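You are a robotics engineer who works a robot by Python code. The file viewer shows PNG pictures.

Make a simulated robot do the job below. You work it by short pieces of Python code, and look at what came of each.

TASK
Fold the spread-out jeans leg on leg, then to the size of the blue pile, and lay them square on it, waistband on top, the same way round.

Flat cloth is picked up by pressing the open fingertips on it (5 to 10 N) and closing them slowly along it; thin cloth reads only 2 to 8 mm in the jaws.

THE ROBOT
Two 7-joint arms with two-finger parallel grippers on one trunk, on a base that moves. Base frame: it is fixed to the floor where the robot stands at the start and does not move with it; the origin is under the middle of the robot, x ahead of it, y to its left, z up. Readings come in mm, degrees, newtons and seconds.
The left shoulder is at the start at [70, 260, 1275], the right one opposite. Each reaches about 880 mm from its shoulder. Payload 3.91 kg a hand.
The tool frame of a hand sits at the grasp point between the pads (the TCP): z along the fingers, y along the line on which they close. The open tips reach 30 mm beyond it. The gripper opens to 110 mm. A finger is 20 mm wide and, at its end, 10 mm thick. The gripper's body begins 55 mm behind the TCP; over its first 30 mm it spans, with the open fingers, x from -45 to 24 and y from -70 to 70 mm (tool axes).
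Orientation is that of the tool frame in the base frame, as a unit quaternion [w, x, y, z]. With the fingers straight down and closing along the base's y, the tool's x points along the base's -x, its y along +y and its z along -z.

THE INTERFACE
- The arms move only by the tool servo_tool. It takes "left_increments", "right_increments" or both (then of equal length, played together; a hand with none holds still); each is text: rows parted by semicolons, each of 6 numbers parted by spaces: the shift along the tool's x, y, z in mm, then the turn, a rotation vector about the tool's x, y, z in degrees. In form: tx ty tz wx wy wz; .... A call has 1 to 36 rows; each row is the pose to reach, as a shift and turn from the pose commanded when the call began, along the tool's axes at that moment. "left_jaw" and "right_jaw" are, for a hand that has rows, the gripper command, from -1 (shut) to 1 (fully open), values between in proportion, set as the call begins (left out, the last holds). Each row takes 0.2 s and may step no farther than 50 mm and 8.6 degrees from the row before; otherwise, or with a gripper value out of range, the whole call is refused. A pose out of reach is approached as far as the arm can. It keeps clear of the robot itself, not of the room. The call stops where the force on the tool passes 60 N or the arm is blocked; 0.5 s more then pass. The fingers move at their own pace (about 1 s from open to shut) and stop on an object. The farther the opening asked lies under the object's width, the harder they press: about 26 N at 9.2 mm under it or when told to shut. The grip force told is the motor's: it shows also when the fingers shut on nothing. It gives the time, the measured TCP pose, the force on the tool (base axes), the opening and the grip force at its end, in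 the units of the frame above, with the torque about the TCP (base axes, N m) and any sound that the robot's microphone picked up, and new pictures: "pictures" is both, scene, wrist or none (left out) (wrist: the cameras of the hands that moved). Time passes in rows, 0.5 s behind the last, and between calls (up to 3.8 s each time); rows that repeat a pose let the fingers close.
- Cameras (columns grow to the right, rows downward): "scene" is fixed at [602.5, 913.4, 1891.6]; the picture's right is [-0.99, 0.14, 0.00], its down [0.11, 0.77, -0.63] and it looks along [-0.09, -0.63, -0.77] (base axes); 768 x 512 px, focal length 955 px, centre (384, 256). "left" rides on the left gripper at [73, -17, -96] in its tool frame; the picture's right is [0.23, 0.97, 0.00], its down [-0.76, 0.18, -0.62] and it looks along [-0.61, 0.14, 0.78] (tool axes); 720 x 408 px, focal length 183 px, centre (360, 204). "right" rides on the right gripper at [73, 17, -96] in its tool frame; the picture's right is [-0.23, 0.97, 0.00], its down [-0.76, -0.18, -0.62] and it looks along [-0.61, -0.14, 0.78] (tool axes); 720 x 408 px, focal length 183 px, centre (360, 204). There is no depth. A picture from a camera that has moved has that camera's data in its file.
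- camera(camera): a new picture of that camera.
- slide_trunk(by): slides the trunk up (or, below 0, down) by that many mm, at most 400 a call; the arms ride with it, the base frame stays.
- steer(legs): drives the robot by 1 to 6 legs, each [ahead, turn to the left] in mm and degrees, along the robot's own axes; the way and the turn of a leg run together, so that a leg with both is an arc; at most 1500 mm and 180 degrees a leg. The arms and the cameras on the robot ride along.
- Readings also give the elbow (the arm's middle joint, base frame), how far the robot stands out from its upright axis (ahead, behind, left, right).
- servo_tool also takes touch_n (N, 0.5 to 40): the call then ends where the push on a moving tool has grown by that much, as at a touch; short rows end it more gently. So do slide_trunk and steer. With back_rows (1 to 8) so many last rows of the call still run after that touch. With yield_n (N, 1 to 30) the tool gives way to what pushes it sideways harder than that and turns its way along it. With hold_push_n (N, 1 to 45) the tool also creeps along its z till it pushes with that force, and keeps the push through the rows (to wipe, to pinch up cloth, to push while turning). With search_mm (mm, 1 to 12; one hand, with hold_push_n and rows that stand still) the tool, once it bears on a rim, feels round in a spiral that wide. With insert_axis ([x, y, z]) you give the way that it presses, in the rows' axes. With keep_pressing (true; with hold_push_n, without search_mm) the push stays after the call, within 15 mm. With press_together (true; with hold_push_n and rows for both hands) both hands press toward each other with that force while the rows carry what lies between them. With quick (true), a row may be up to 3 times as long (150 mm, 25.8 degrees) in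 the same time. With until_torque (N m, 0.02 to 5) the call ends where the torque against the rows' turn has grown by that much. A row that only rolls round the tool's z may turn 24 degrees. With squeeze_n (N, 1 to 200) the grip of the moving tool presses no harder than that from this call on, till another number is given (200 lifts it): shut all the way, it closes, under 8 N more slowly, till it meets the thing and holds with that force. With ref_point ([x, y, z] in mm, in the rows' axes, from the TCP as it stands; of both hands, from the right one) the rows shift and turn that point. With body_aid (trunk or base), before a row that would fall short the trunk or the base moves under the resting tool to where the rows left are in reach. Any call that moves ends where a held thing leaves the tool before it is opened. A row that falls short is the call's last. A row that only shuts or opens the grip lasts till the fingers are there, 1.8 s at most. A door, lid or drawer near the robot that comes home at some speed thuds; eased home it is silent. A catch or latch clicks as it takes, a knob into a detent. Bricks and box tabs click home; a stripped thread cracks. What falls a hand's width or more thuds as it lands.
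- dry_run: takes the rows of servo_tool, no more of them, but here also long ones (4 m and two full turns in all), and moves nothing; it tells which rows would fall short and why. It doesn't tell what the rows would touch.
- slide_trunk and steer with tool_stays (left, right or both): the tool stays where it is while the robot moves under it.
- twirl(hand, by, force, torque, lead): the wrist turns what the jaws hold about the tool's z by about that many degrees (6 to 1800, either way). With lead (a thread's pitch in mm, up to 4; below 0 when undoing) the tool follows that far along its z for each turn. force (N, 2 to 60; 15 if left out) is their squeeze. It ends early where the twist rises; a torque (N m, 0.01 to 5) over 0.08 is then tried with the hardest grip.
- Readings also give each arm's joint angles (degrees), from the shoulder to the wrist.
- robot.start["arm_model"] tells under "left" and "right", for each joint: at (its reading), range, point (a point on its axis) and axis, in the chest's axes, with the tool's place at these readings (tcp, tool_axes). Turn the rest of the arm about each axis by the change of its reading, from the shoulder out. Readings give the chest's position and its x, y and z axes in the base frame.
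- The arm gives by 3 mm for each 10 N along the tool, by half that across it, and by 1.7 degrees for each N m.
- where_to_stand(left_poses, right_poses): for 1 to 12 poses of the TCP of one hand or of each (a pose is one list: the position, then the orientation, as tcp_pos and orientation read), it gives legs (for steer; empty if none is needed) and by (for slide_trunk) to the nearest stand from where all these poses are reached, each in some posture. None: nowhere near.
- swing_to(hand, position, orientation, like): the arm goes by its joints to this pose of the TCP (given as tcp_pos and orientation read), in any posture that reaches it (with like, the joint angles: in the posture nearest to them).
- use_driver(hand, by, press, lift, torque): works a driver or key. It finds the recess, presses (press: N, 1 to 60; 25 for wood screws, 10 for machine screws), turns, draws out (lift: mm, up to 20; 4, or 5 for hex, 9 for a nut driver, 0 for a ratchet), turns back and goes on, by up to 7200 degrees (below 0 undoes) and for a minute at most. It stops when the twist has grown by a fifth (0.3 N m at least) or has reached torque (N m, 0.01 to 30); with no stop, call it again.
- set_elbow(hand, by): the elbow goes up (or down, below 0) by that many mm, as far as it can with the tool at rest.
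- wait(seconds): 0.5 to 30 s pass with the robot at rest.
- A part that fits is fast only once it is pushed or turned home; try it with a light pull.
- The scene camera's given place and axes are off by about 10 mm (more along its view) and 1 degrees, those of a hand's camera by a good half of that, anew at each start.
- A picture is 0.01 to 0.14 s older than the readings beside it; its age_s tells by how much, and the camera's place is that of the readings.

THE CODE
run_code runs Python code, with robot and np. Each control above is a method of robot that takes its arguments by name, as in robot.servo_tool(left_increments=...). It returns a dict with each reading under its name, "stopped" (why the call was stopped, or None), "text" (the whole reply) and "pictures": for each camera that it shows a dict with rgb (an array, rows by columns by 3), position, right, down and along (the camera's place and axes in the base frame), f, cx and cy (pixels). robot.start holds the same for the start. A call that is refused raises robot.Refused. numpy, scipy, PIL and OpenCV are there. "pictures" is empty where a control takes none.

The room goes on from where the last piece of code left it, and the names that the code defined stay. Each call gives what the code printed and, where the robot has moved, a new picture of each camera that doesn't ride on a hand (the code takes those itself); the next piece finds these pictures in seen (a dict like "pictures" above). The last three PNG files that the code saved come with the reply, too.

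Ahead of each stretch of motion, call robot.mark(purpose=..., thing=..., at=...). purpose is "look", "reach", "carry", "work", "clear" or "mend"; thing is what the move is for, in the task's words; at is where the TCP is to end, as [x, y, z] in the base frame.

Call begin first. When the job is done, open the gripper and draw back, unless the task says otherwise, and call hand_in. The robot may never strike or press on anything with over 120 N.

Request:
begin()

```text
The code runs in /workdir/runs/start0.
time_s: 0.0
left_tcp_pos: [408.2, 442.9, 1135.8]
left_orientation: [-0.001, 0.001, 1.0, 0.0]
left_wrist_force: [0.0, 0.0, 0.0]
left_moment: [0.0, 0.0, 0.0]
left_grip_width: 110.0
left_grip_force: 0.0
left_joint angles: [-26.7, 127.9, 23.3, 121.6, -64.1, 23.4, 143.5]
left_elbow: [204.0, 551.0, 1478.0]
right_tcp_pos: [315.6, 27.5, 1148.9]
right_orientation: [0.0, 0.0, 1.0, 0.0]
right_wrist_force: [0.0, 0.0, 0.0]
right_moment: [0.0, 0.0, 0.0]
right_grip_width: 110.0
right_grip_force: 0.1
right_joint angles: [122.1, -4.7, -90.8, 122.4, -68.7, 24.6, -138.3]
right_elbow: [388.0, -198.0, 1473.0]
trunk travel left (down, up): [-785.0, 155.0]
robot x, y, heading: [2.8, 2.6, 0.0]
stands out: [470.0, 280.0, 640.0, 320.0]
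chest position: [0.2, 0.3, 1274.5]
chest axes: [[1.0, 0.0, -0.0002], [0.0, 1.0, -0.0002], [0.0002, 0.0002, 1.0]]
at 0 s; pictures: scene
```

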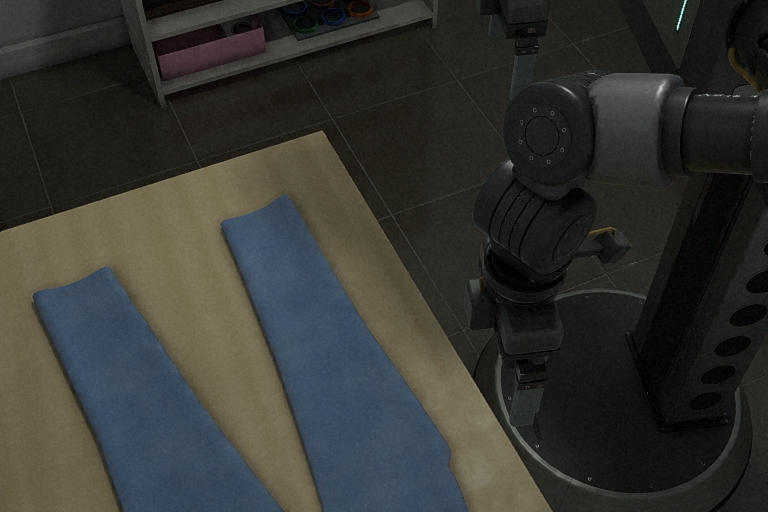

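```python
from PIL import Image
print(robot.start.keys())
print(robot.start['arm_model'])
pl=robot.camera(camera='left'); pr=robot.camera(camera='right')
for n,p in (('left',pl),('right',pr)):
    q=p['pictures'][n]
    print({k:v for k,v in q.items() if k!='rgb'})
    Image.fromarray(q['rgb']).resize((1440,816),Image.LANCZOS).save(n+'.png')
print(pl['text'])
```

```text
dict_keys(['stopped', 'text', 'time_s', 'left_tcp_pos', 'left_orientation', 'left_wrist_force', 'left_moment', 'left_grip_width', 'left_grip_force', 'left_joint angles', 'left_elbow', 'right_tcp_pos', 'right_orientation', 'right_wrist_force', 'right_moment', 'right_grip_width', 'right_grip_force', 'right_joint angles', 'right_elbow', 'trunk travel left (down, up)', 'robot x, y, heading', 'stands out', 'chest position', 'chest axes', 'pictures', 'arm_model'])
{'left': {'at': [-26.69, 127.85, 23.3, 121.6, -64.12, 23.43, 143.48], 'range': [[-66.0, 170.0], [-23.0, 147.0], [-147.0, 147.0], [2.0, 144.0], [-84.0, 84.0], [-115.0, 115.0], [-172.0, 172.0]], 'point': [[69.8, 187.5, 0.1], [69.8, 259.9, 0.1], [101.1, 349.5, 62.4], [203.8, 551.1, 203.6], [383.1, 424.0, 122.8], [407.9, 442.3, 51.7], [407.9, 442.3, -3.3]], 'axis': [[0.0, -1.0, -0.0002], [0.8936, 0.0001, -0.449], [-0.2755, -0.7895, -0.5485], [0.0278, 0.5638, -0.8255], [-0.7381, -0.5453, -0.3973], [-0.5943, 0.8042, 0.0004], [0.0005, -0.0001, 1.0]], 'slides': [False, False, False, False, False, False, False], 'tcp': [407.8, 442.4, -138.3], 'tool_axes': [[-1.0, 0.0011, 0.0005], [0.0011, 1.0, 0.0001], [-0.0005, 0.0001, -1.0]]}, 'right': {'at': [122.07, -4.71, -90.75, 122.44, -68.66, 24.64, -138.32], 'range': [[-66.0, 170.0], [-23.0, 147.0], [-147.0, 147.0], [2.0, 144.0], [-84.0, 84.0], [-115.0, 115.0], [-172.0, 172.0]], 'point': [[69.8, -188.1, 0.0], [69.8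, -260.4, 0.0], [165.6, -251.1, 60.1], [387.4, -198.5, 198.7], [291.1, 5.2, 135.1], [315.2, 26.7, 64.6], [315.2, 26.8, 9.6]], 'axis': [[0.0, -1.0, -0.0002], [0.5312, 0.0002, -0.8473], [0.8444, 0.0819, 0.5294], [-0.532, 0.0129, 0.8466], [0.6791, 0.6036, 0.4176], [-0.6646, 0.7472, 0.0008], [0.0, 0.001, -1.0]], 'slides': [False, False, False, False, False, False, False], 'tcp': [315.2, 26.9, -125.4], 'tool_axes': [[-1.0, 0.0005, 0.0], [0.0005, 1.0, 0.001], [0.0, 0.001, -1.0]]}}
{'position': array([ 335.6,  425.7, 1231.3]), 'right': array([-0.2261,  0.9741,  0.0012]), 'down': array([0.7618, 0.1761, 0.6234]), 'along': array([ 0.607 ,  0.1419, -0.7819]), 'f': 182.6, 'cx': 360.0, 'cy': 204.0, 'age_s': 0.027}
{'position': array([ 242.5,   44.6, 1245. ]), 'right': array([0.2278, 0.9737, 0.0023]), 'down': array([ 0.7612, -0.1795,  0.6231]), 'along': array([ 0.6072, -0.1402, -0.782 ]), 'f': 182.6, 'cx': 360.0, 'cy': 204.0, 'age_s': 0.032}
taken
at 0 s; pictures: left.png, right.png
```

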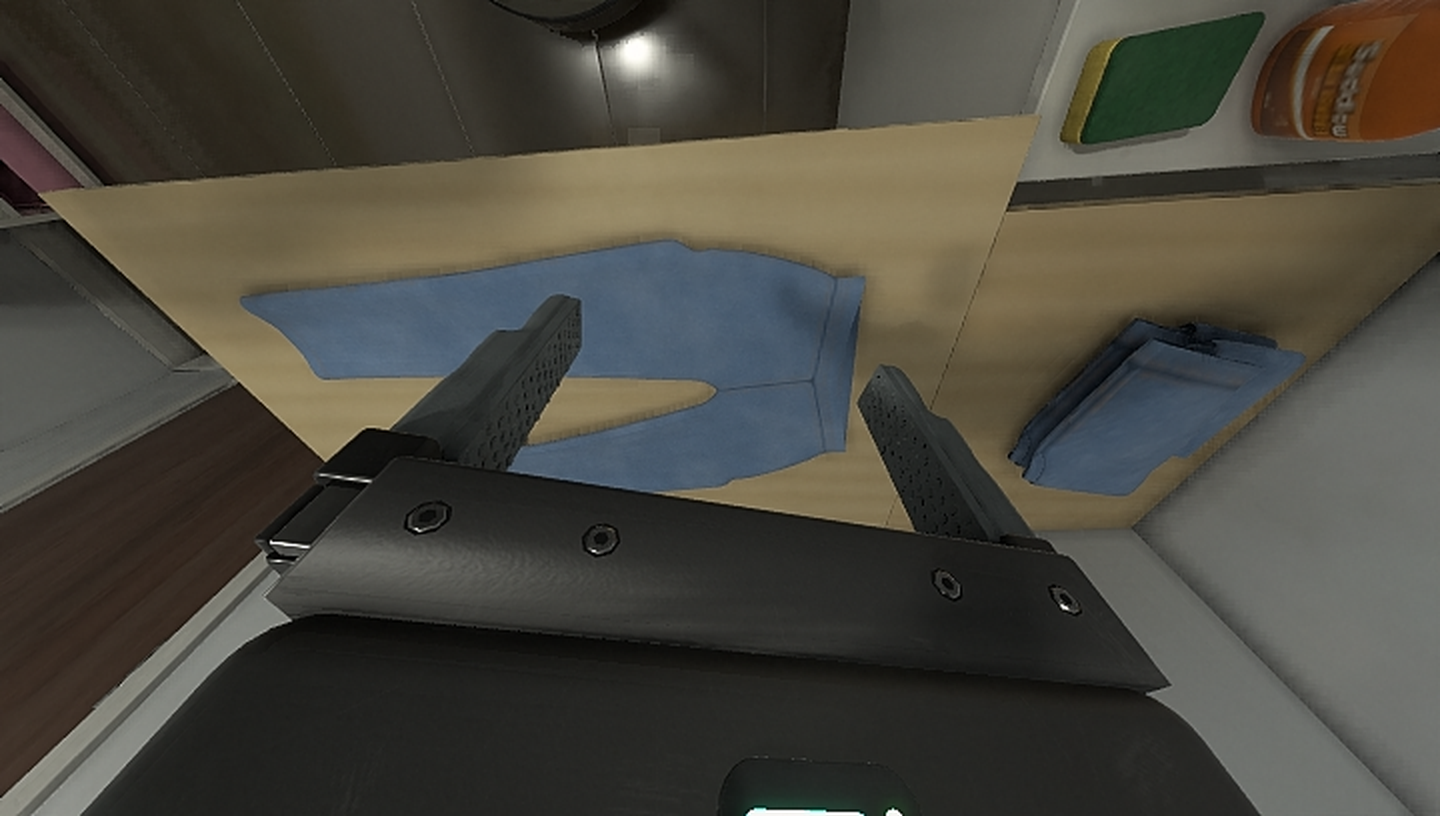

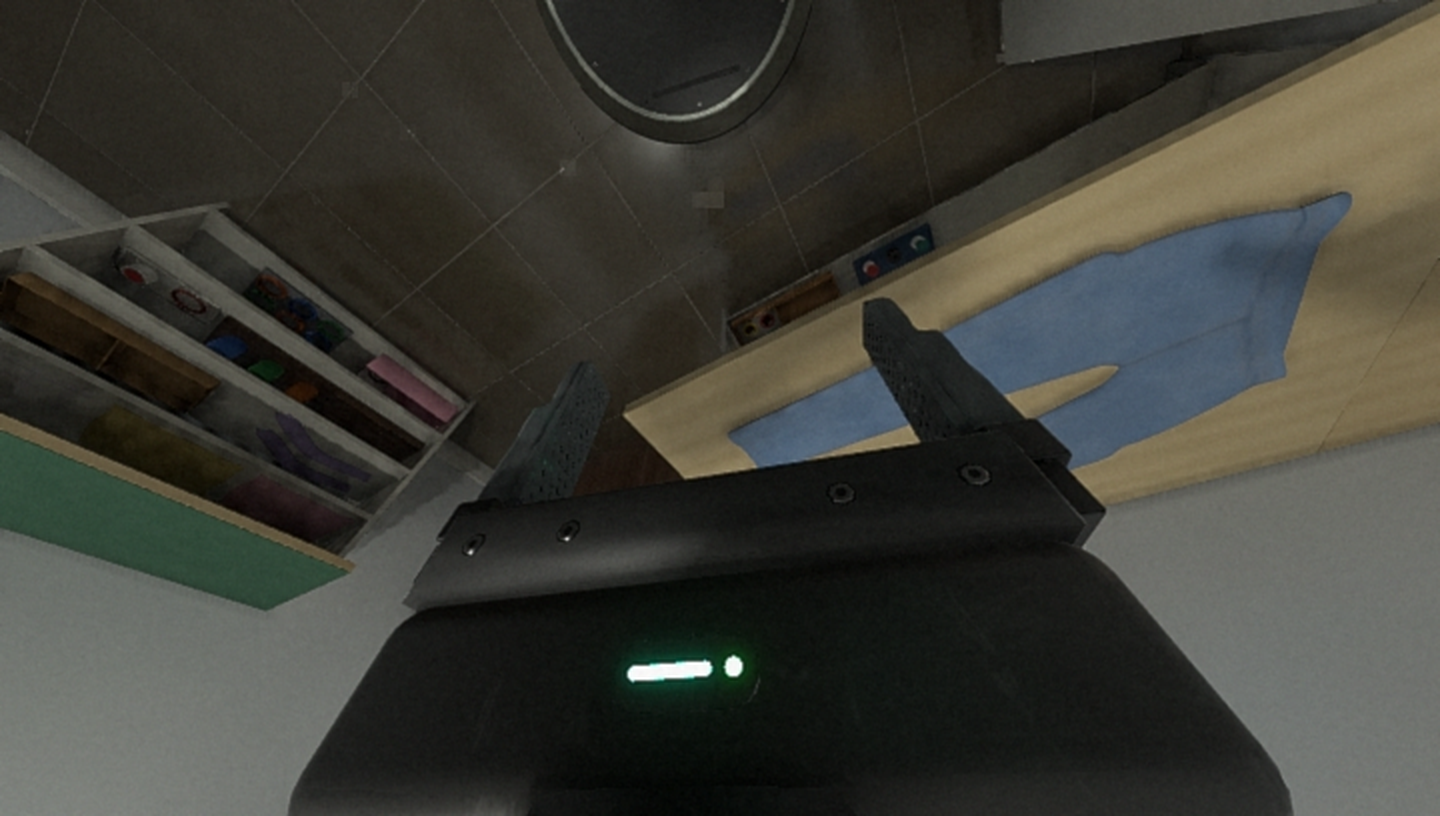

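```python
import cv2
from scipy.spatial.transform import Rotation as Rot
S0=robot.start['pictures']['scene']; L0=pl['pictures']['left']; R0=pr['pictures']['right']
def ray(c,u,v):
    d=np.array(c['along'])+np.array(c['right'])*(u-c['cx'])/c['f']+np.array(c['down'])*(v-c['cy'])/c['f']
    return np.array(c['position'],float),d/np.linalg.norm(d)
def tri(obs):
    A=np.zeros((3,3));b=np.zeros(3)
    for c,u,v in obs:
        o,d=ray(c,u,v);M=np.eye(3)-np.outer(d,d);A+=M;b+=M@o
    p=np.linalg.solve(A,b)
    return p,[np.round(np.linalg.norm(np.cross(p-ray(c,u,v)[0],ray(c,u,v)[1])),1) for c,u,v in obs]
def onz(c,u,v,z):
    o,d=ray(c,u,v);return o+d*(z-o[2])/d[2]
def proj(c,p):
    q=np.asarray(p,float)-np.array(c['position']);zz=q@np.array(c['along'])
    return np.stack([c['cx']+c['f']*(q@np.array(c['right']))/zz,c['cy']+c['f']*(q@np.array(c['down']))/zz],-1),zz
print(tri([(S0,322,130),(L0,19.5,97),(R0,312,203.5)]))
print(tri([(S0,288,195),(L0,120,149),(R0,364.5,217.5)]))
print(tri([(S0,221,223),(L0,160,189)]))
print(tri([(L0,358.5,195),(R0,559.5,184.5)]))
print(tri([(L0,432,139),(R0,675,97)]))
print(tri([(L0,423,225.5),(R0,642.5,188)]))
Image.fromarray(S0['rgb']).resize((1536,1024),Image.LANCZOS).save('scene.png')
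```

```text
(array([ 536.5925784 , -176.58824862,  843.32711889]), [np.float64(21.0), np.float64(4.0), np.float64(18.5)])
(array([600.81765253, -33.82073406, 861.20505189]), [np.float64(17.1), np.float64(6.7), np.float64(12.2)])
(array([712.83480503, -27.11434893, 836.27489991]), [np.float64(5.5), np.float64(5.5)])
(array([603.72893976, 484.39370069, 850.26323026]), [np.float64(0.2), np.float64(0.2)])
(array([427.40282269, 596.25015057, 861.60470532]), [np.float64(0.9), np.float64(0.9)])
(array([659.99866791, 688.49086912, 857.63049714]), [np.float64(1.6), np.float64(1.6)])
at 0 s; pictures: scene.png
```

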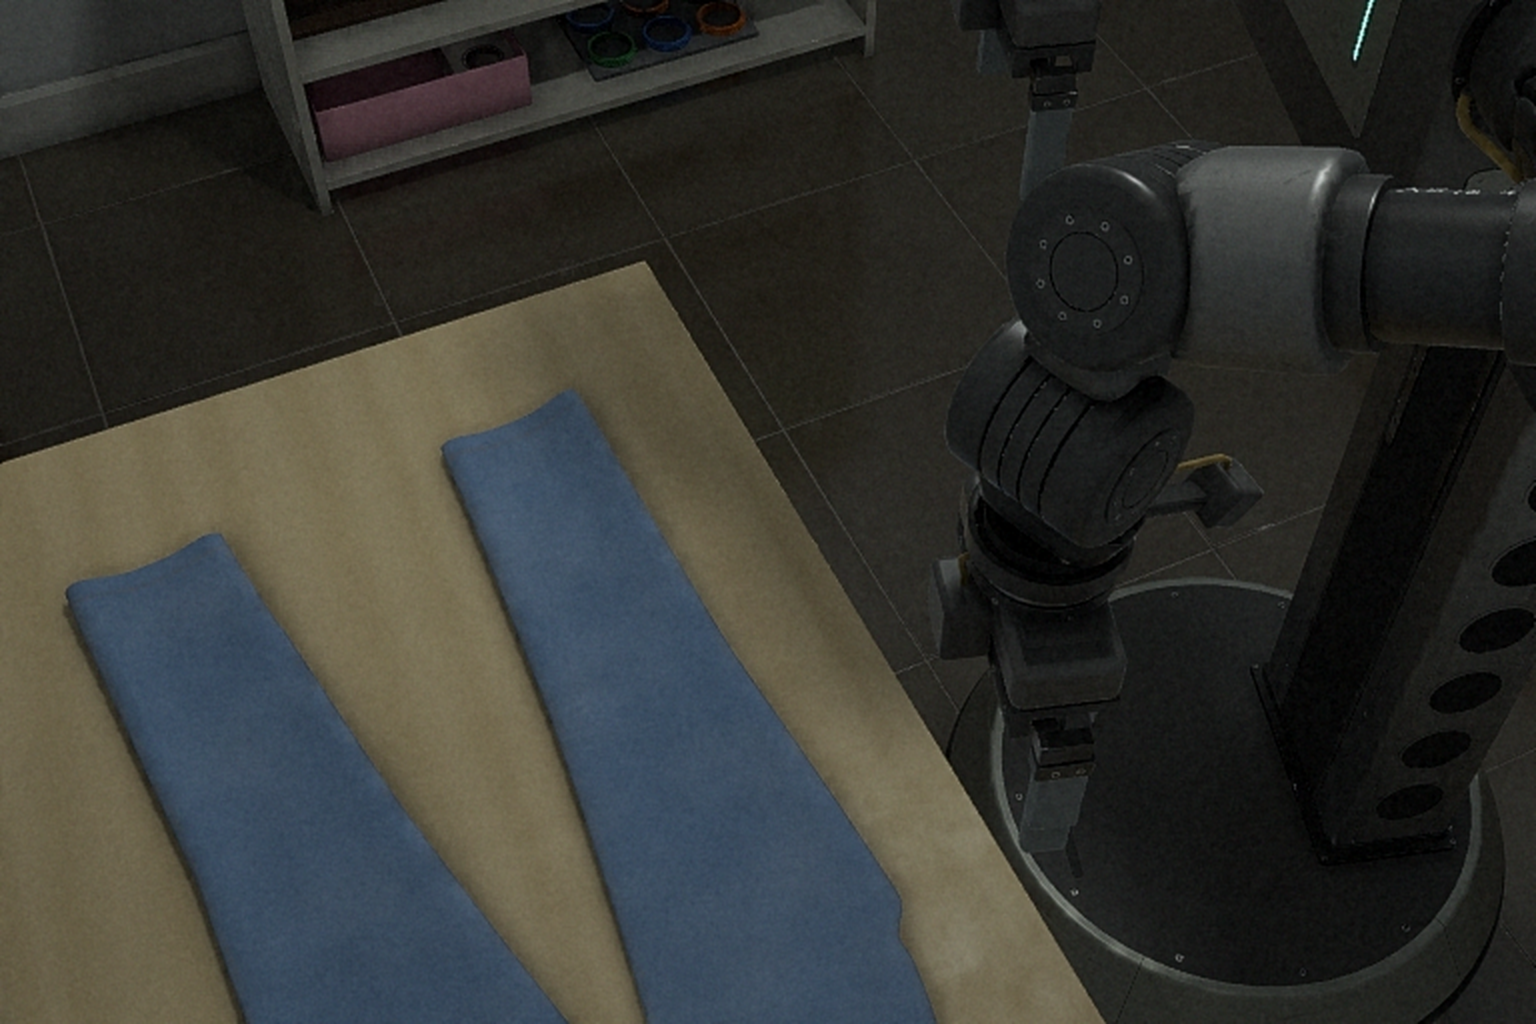

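```python
def topview(c,z,x0,x1,y0,y1,s=1.0,grid=100):
    # image: up = +x, left = +y
    xs=np.arange(x1,x0,-1/s); ys=np.arange(y1,y0,-1/s)
    X,Y=np.meshgrid(xs,ys,indexing='ij')
    P=np.stack([X,Y,np.full_like(X,z)],-1)
    uv,zz=proj(c,P)
    uv[zz<=0]=-100
    im=cv2.remap(np.ascontiguousarray(c['rgb']),uv[...,0].astype(np.float32),uv[...,1].astype(np.float32),cv2.INTER_CUBIC)
    if grid:
        ov=im.copy()
        for x in range(int(np.ceil(x0/grid)*grid),int(x1),grid):
            r=int((x1-x)*s);cv2.line(ov,(0,r),(im.shape[1],r),(255,255,255),1)
        for y in range(int(np.ceil(y0/grid)*grid),int(y1),grid):
            r=int((y1-y)*s);cv2.line(ov,(r,0),(r,im.shape[0]),(255,255,255),1)
        im=cv2.addWeighted(ov,0.25,im,0.75,0)
        for x in range(int(np.ceil(x0/grid)*grid),int(x1),grid):
            r=int((x1-x)*s);cv2.putText(im,str(x),(2,r-2),0,0.45,(255,255,0),1)
        for y in range(int(np.ceil(y0/grid)*grid),int(y1),grid):
            r=int((y1-y)*s);cv2.putText(im,str(y),(r+2,12),0,0.45,(255,255,0),1)
    return im
Image.fromarray(topview(L0,850,-100,1300,-300,1700,0.75)).save('tl.png')
Image.fromarray(topview(R0,850,-100,1300,-300,1700,0.75)).save('tr.png')
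Image.fromarray(topview(S0,850,-100,1300,-300,1700,0.75)).save('ts.png')
```

```text
at 0 s; pictures: tl.png, tr.png, ts.png
```

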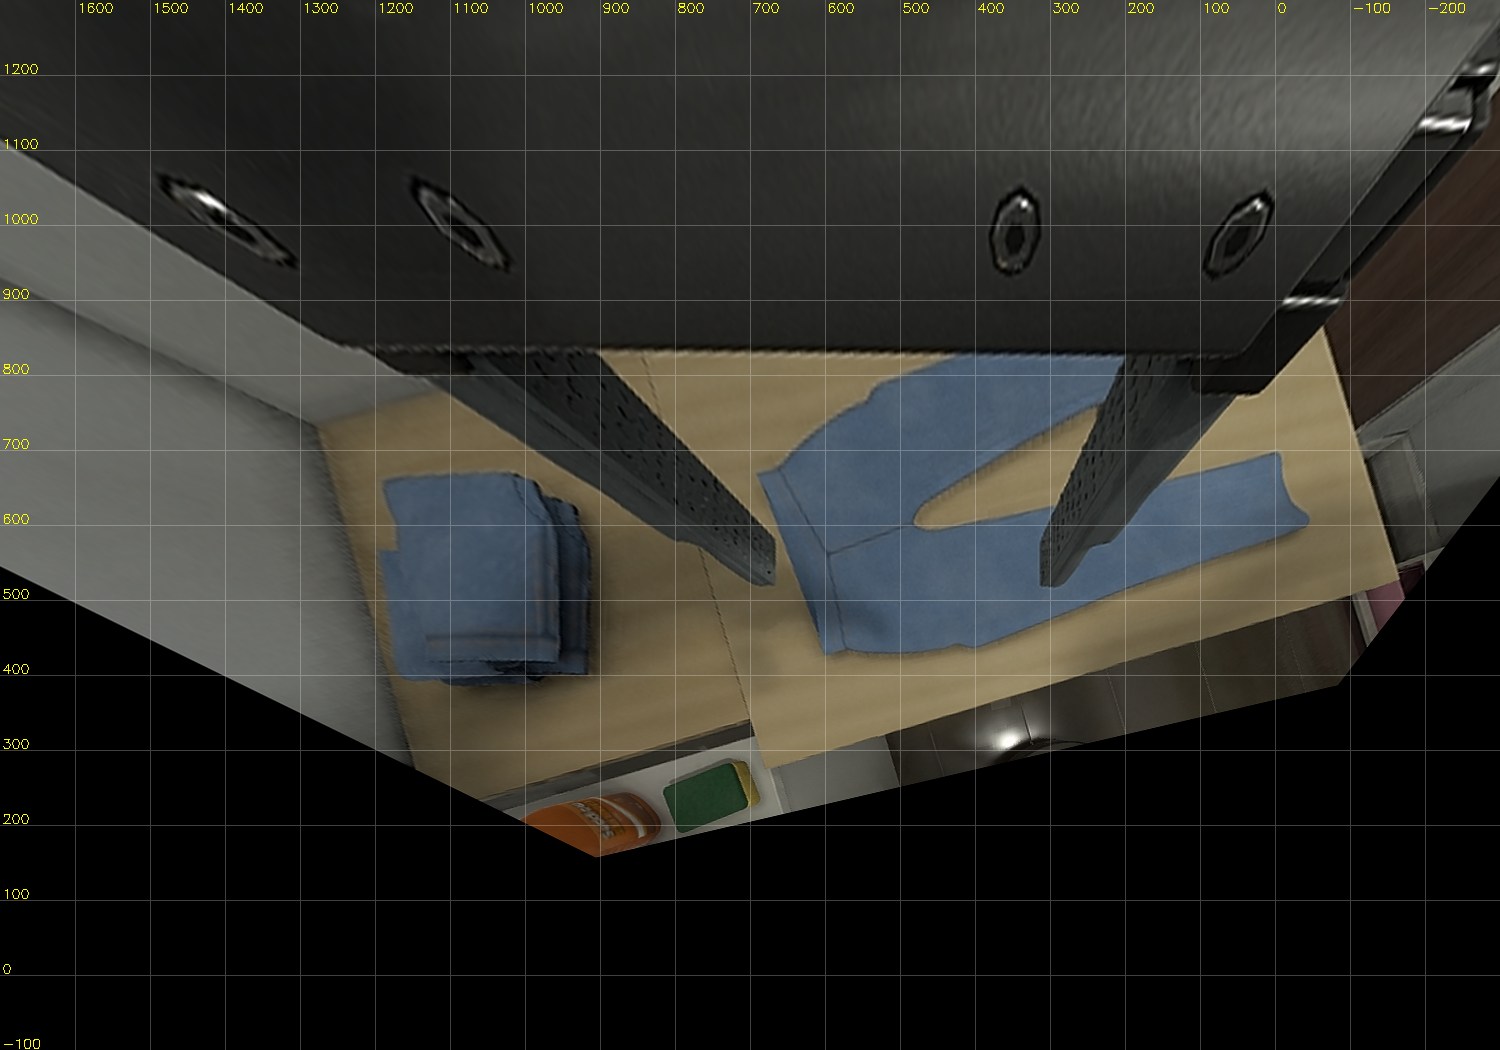

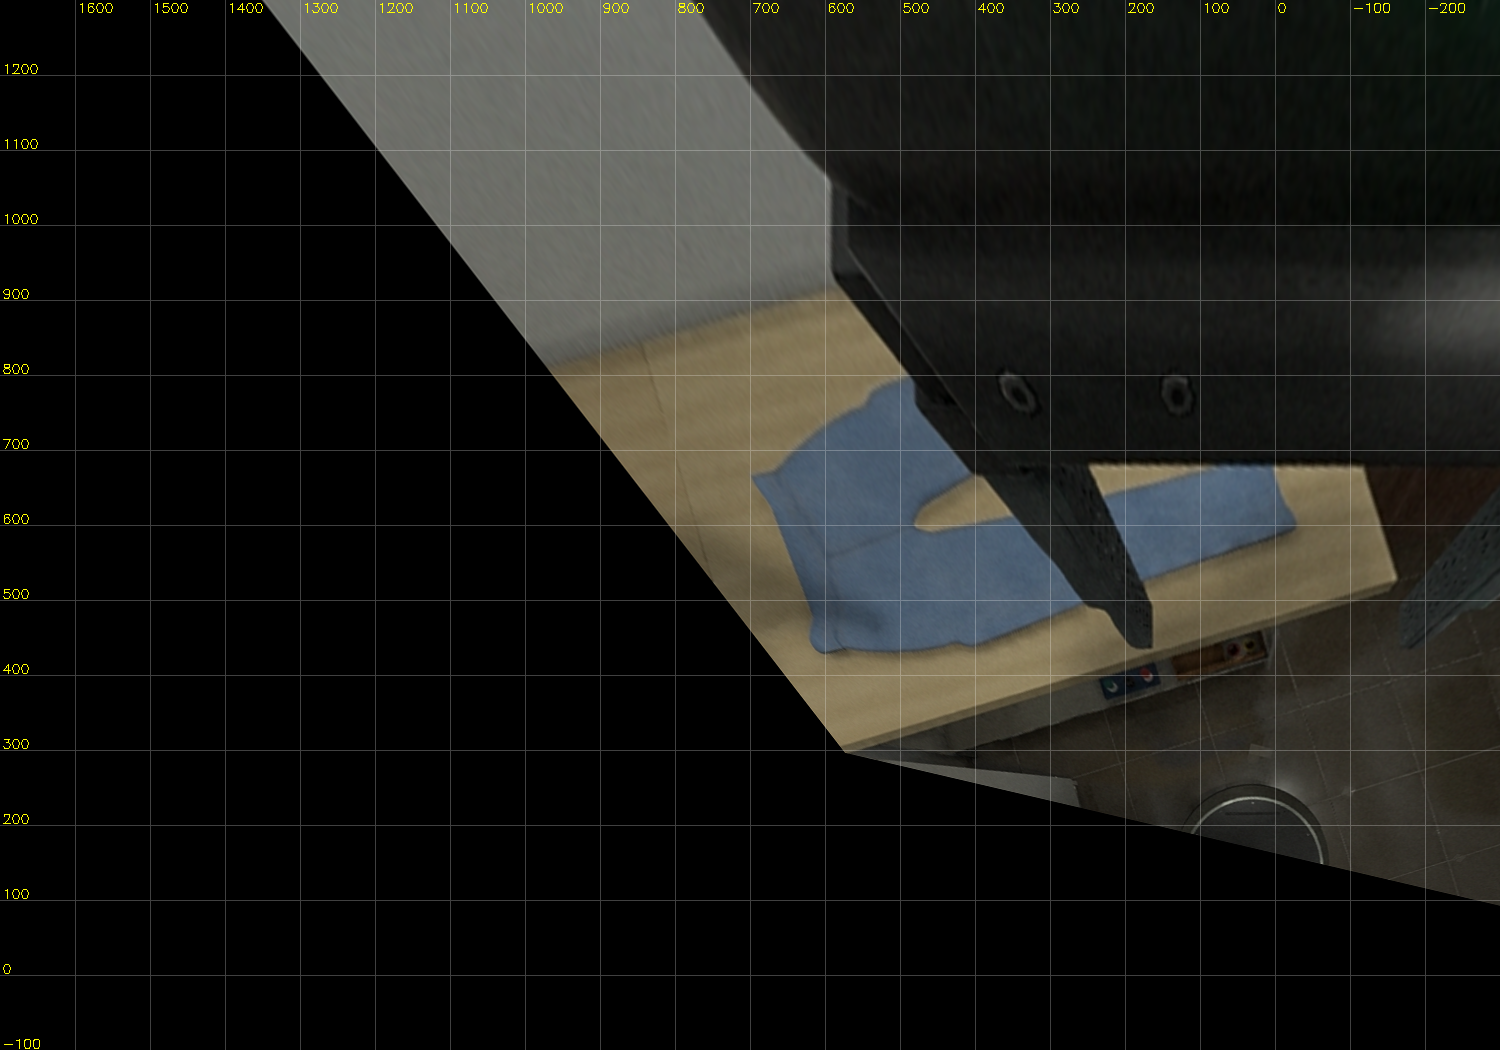

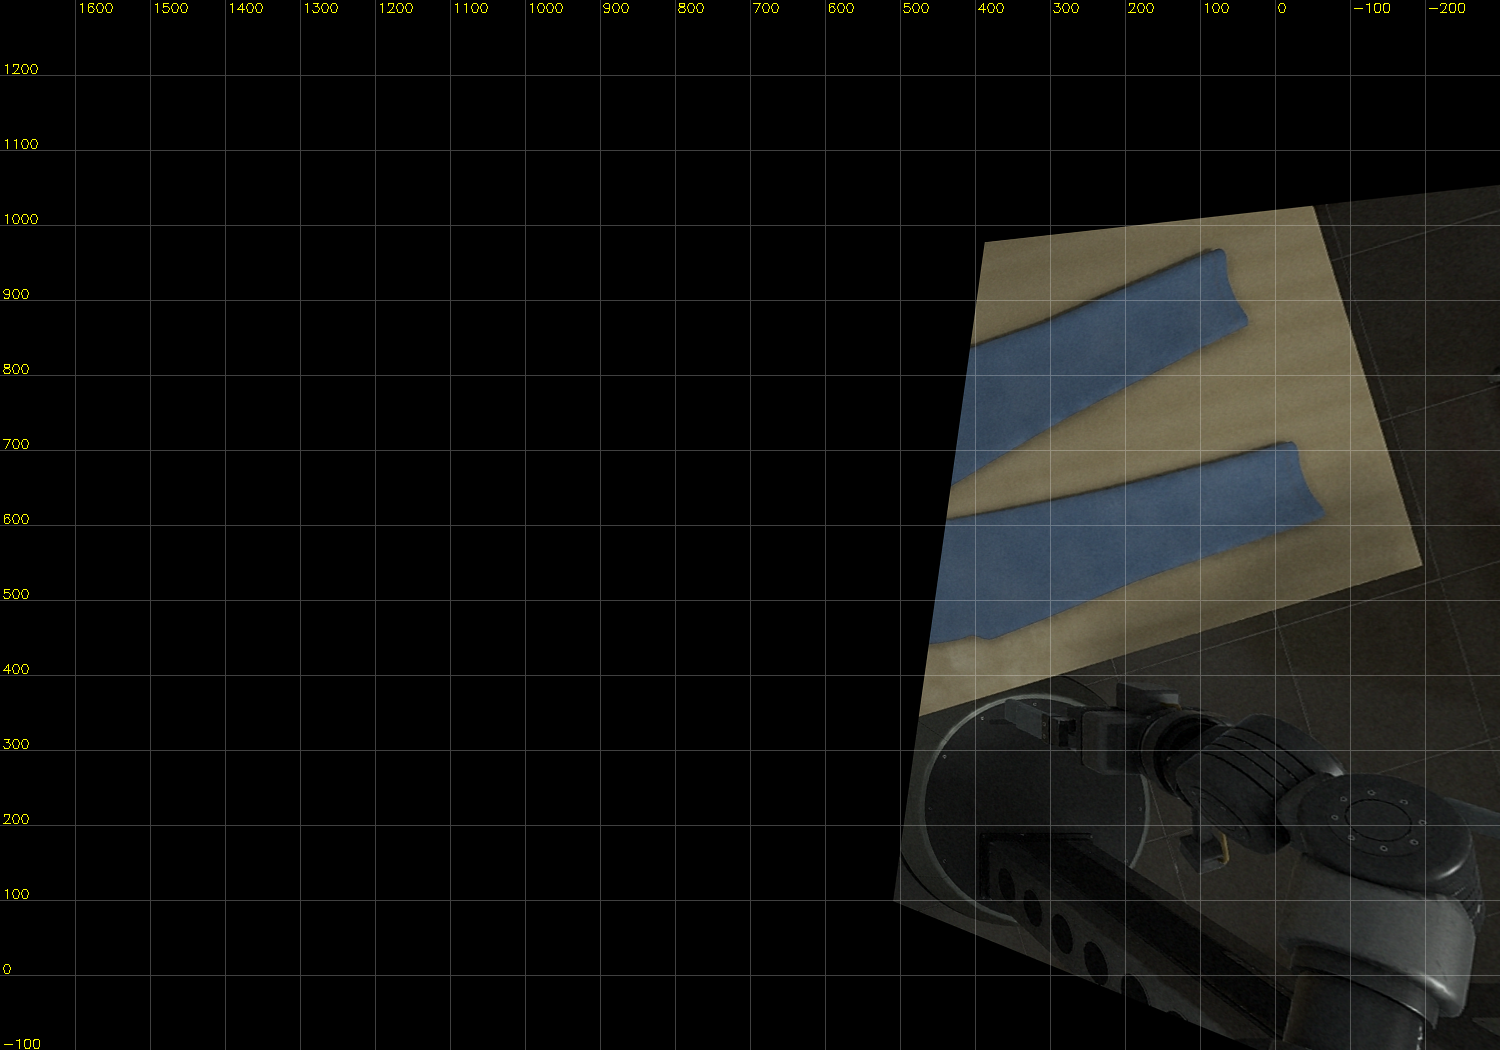

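```python
TH=np.radians(16.4)
U=np.array([np.cos(TH),np.sin(TH),0]);V=np.array([-np.sin(TH),np.cos(TH),0]);Z=np.array([0,0,1.])
def W(u,v,z): return U*u+V*v+Z*z
def T(p): p=np.asarray(p,float); return np.array([p@U,p@V,p[2]])
def topT(c,z,x0,x1,y0,y1,s=1.0,grid=100,gain=1.0):
    c2=dict(c)
    for k in ('position','right','down','along'): c2[k]=T(c[k])
    c2['rgb']=np.clip(c['rgb'].astype(float)*gain,0,255).astype(np.uint8)
    return topview(c2,z,x0,x1,y0,y1,s,grid)
a=topT(L0,850,300,1100,-400,1100,1.0);b=topT(S0,845,300,1100,-400,1100,1.0,gain=1.4)
Image.fromarray(a).save('tl.png');Image.fromarray(b).save('ts.png')
im=Image.fromarray(np.clip(L0['rgb']*1.5,0,255).astype(np.uint8)).crop((490,140,670,265)).resize((1440,1000),Image.BICUBIC);im.save('pile.png')
```

```text
at 0 s; pictures: tl.png, ts.png, pile.png
```

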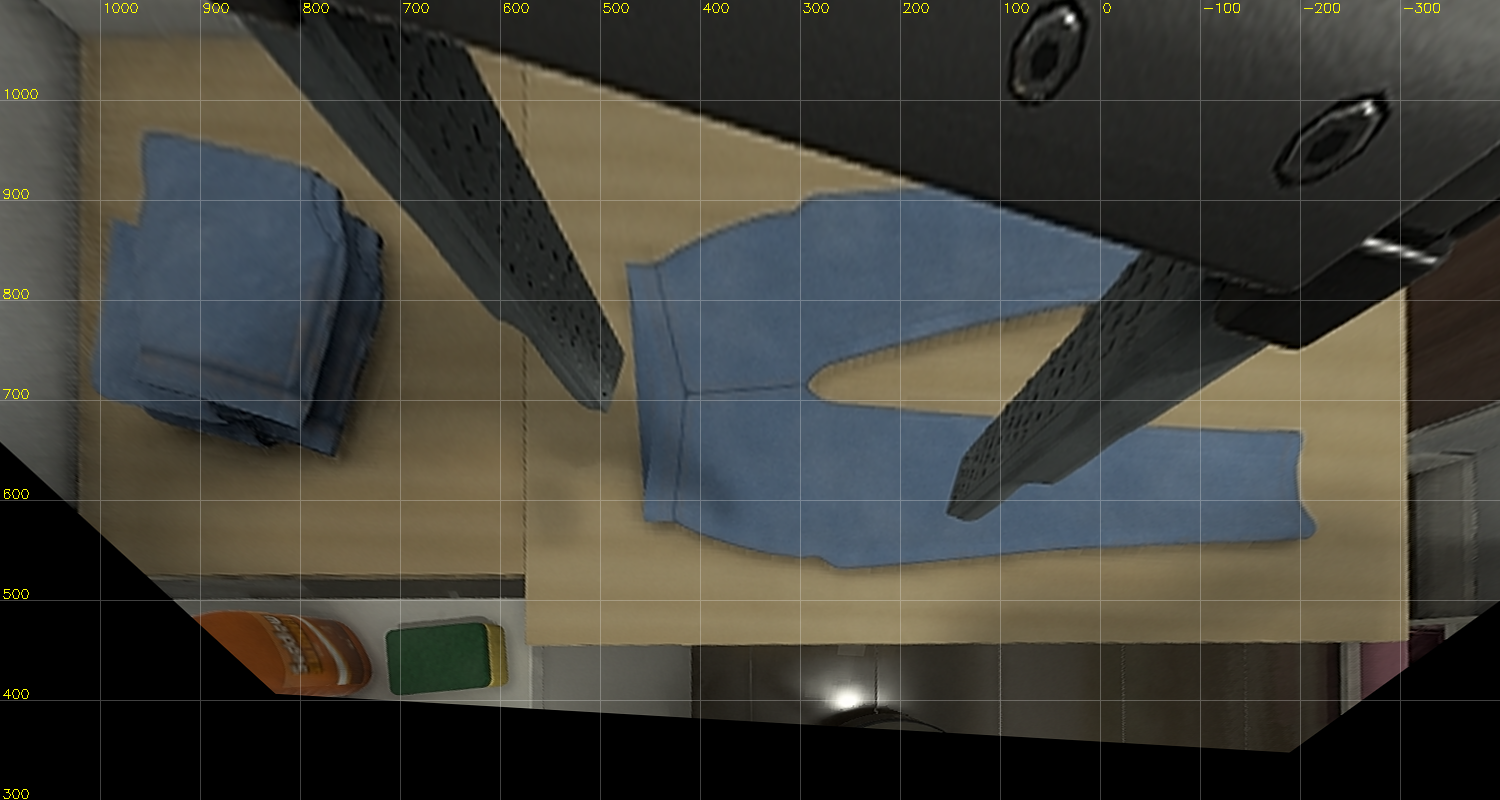

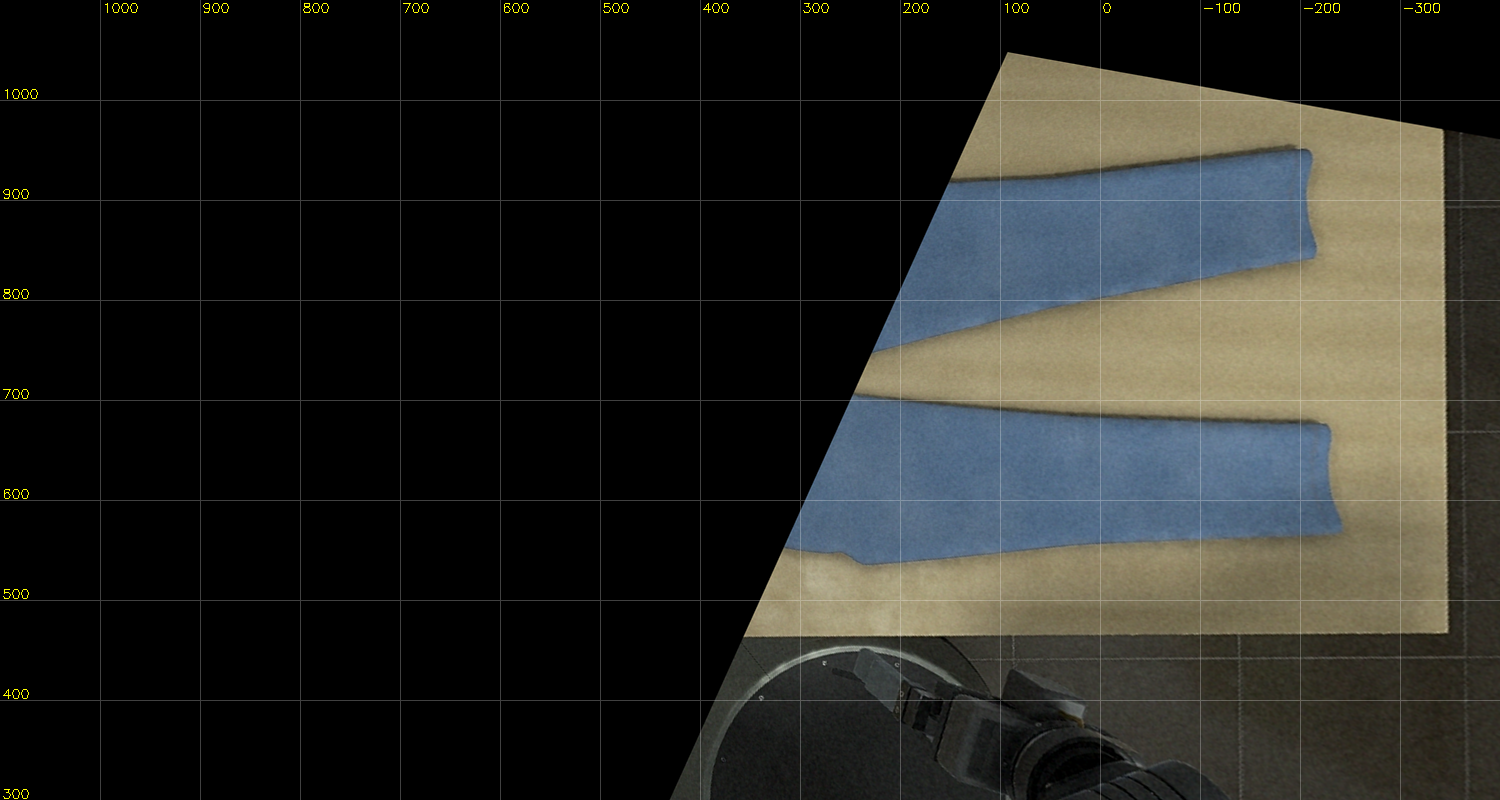

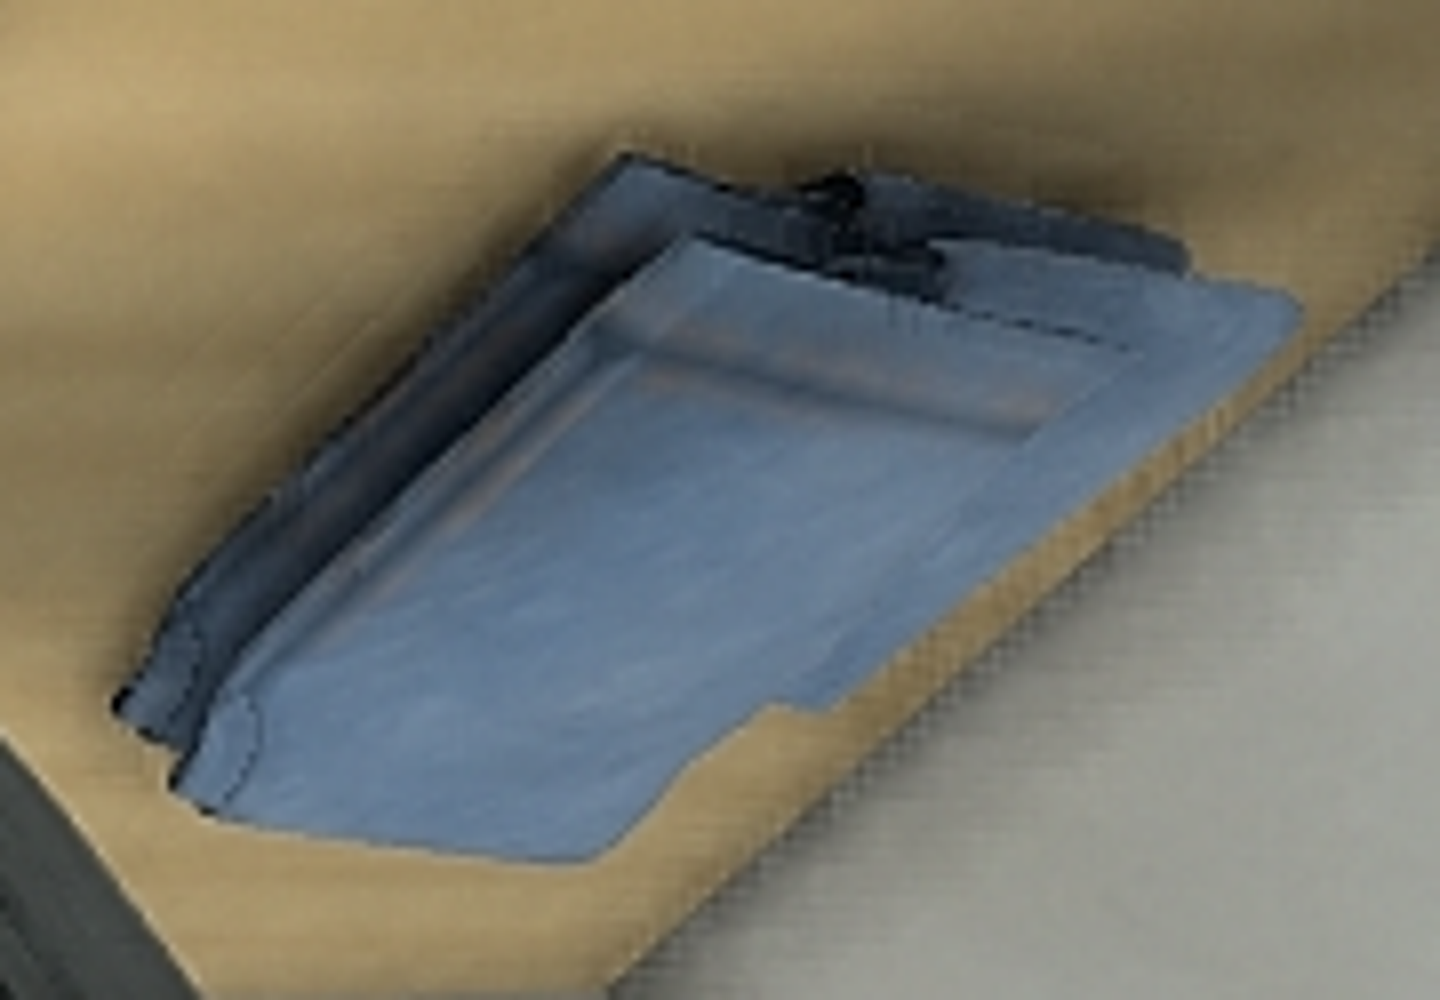

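```python
Image.fromarray(topT(R0,0,-400,1300,-900,1300,0.6,gain=1.8)).save('tr.png')
Image.fromarray(topT(L0,0,-400,1300,-900,1300,0.6,gain=1.5)).save('tl.png')
Image.fromarray(np.clip(R0['rgb']*2.0,0,255).astype(np.uint8)).crop((330,0,720,200)).resize((1560,800),Image.BICUBIC).save('r2.png')
print(T(onz(R0,501,30,0)),T(onz(L0,418,64,0)),T(onz(L0,425,0,0)))
```

```text
[495.67715229 639.92826491   0.        ] [483.58951537 623.75455722   0.        ] [251.40277698 623.27538519   0.        ]
at 0 s; pictures: tr.png, tl.png, r2.png
```

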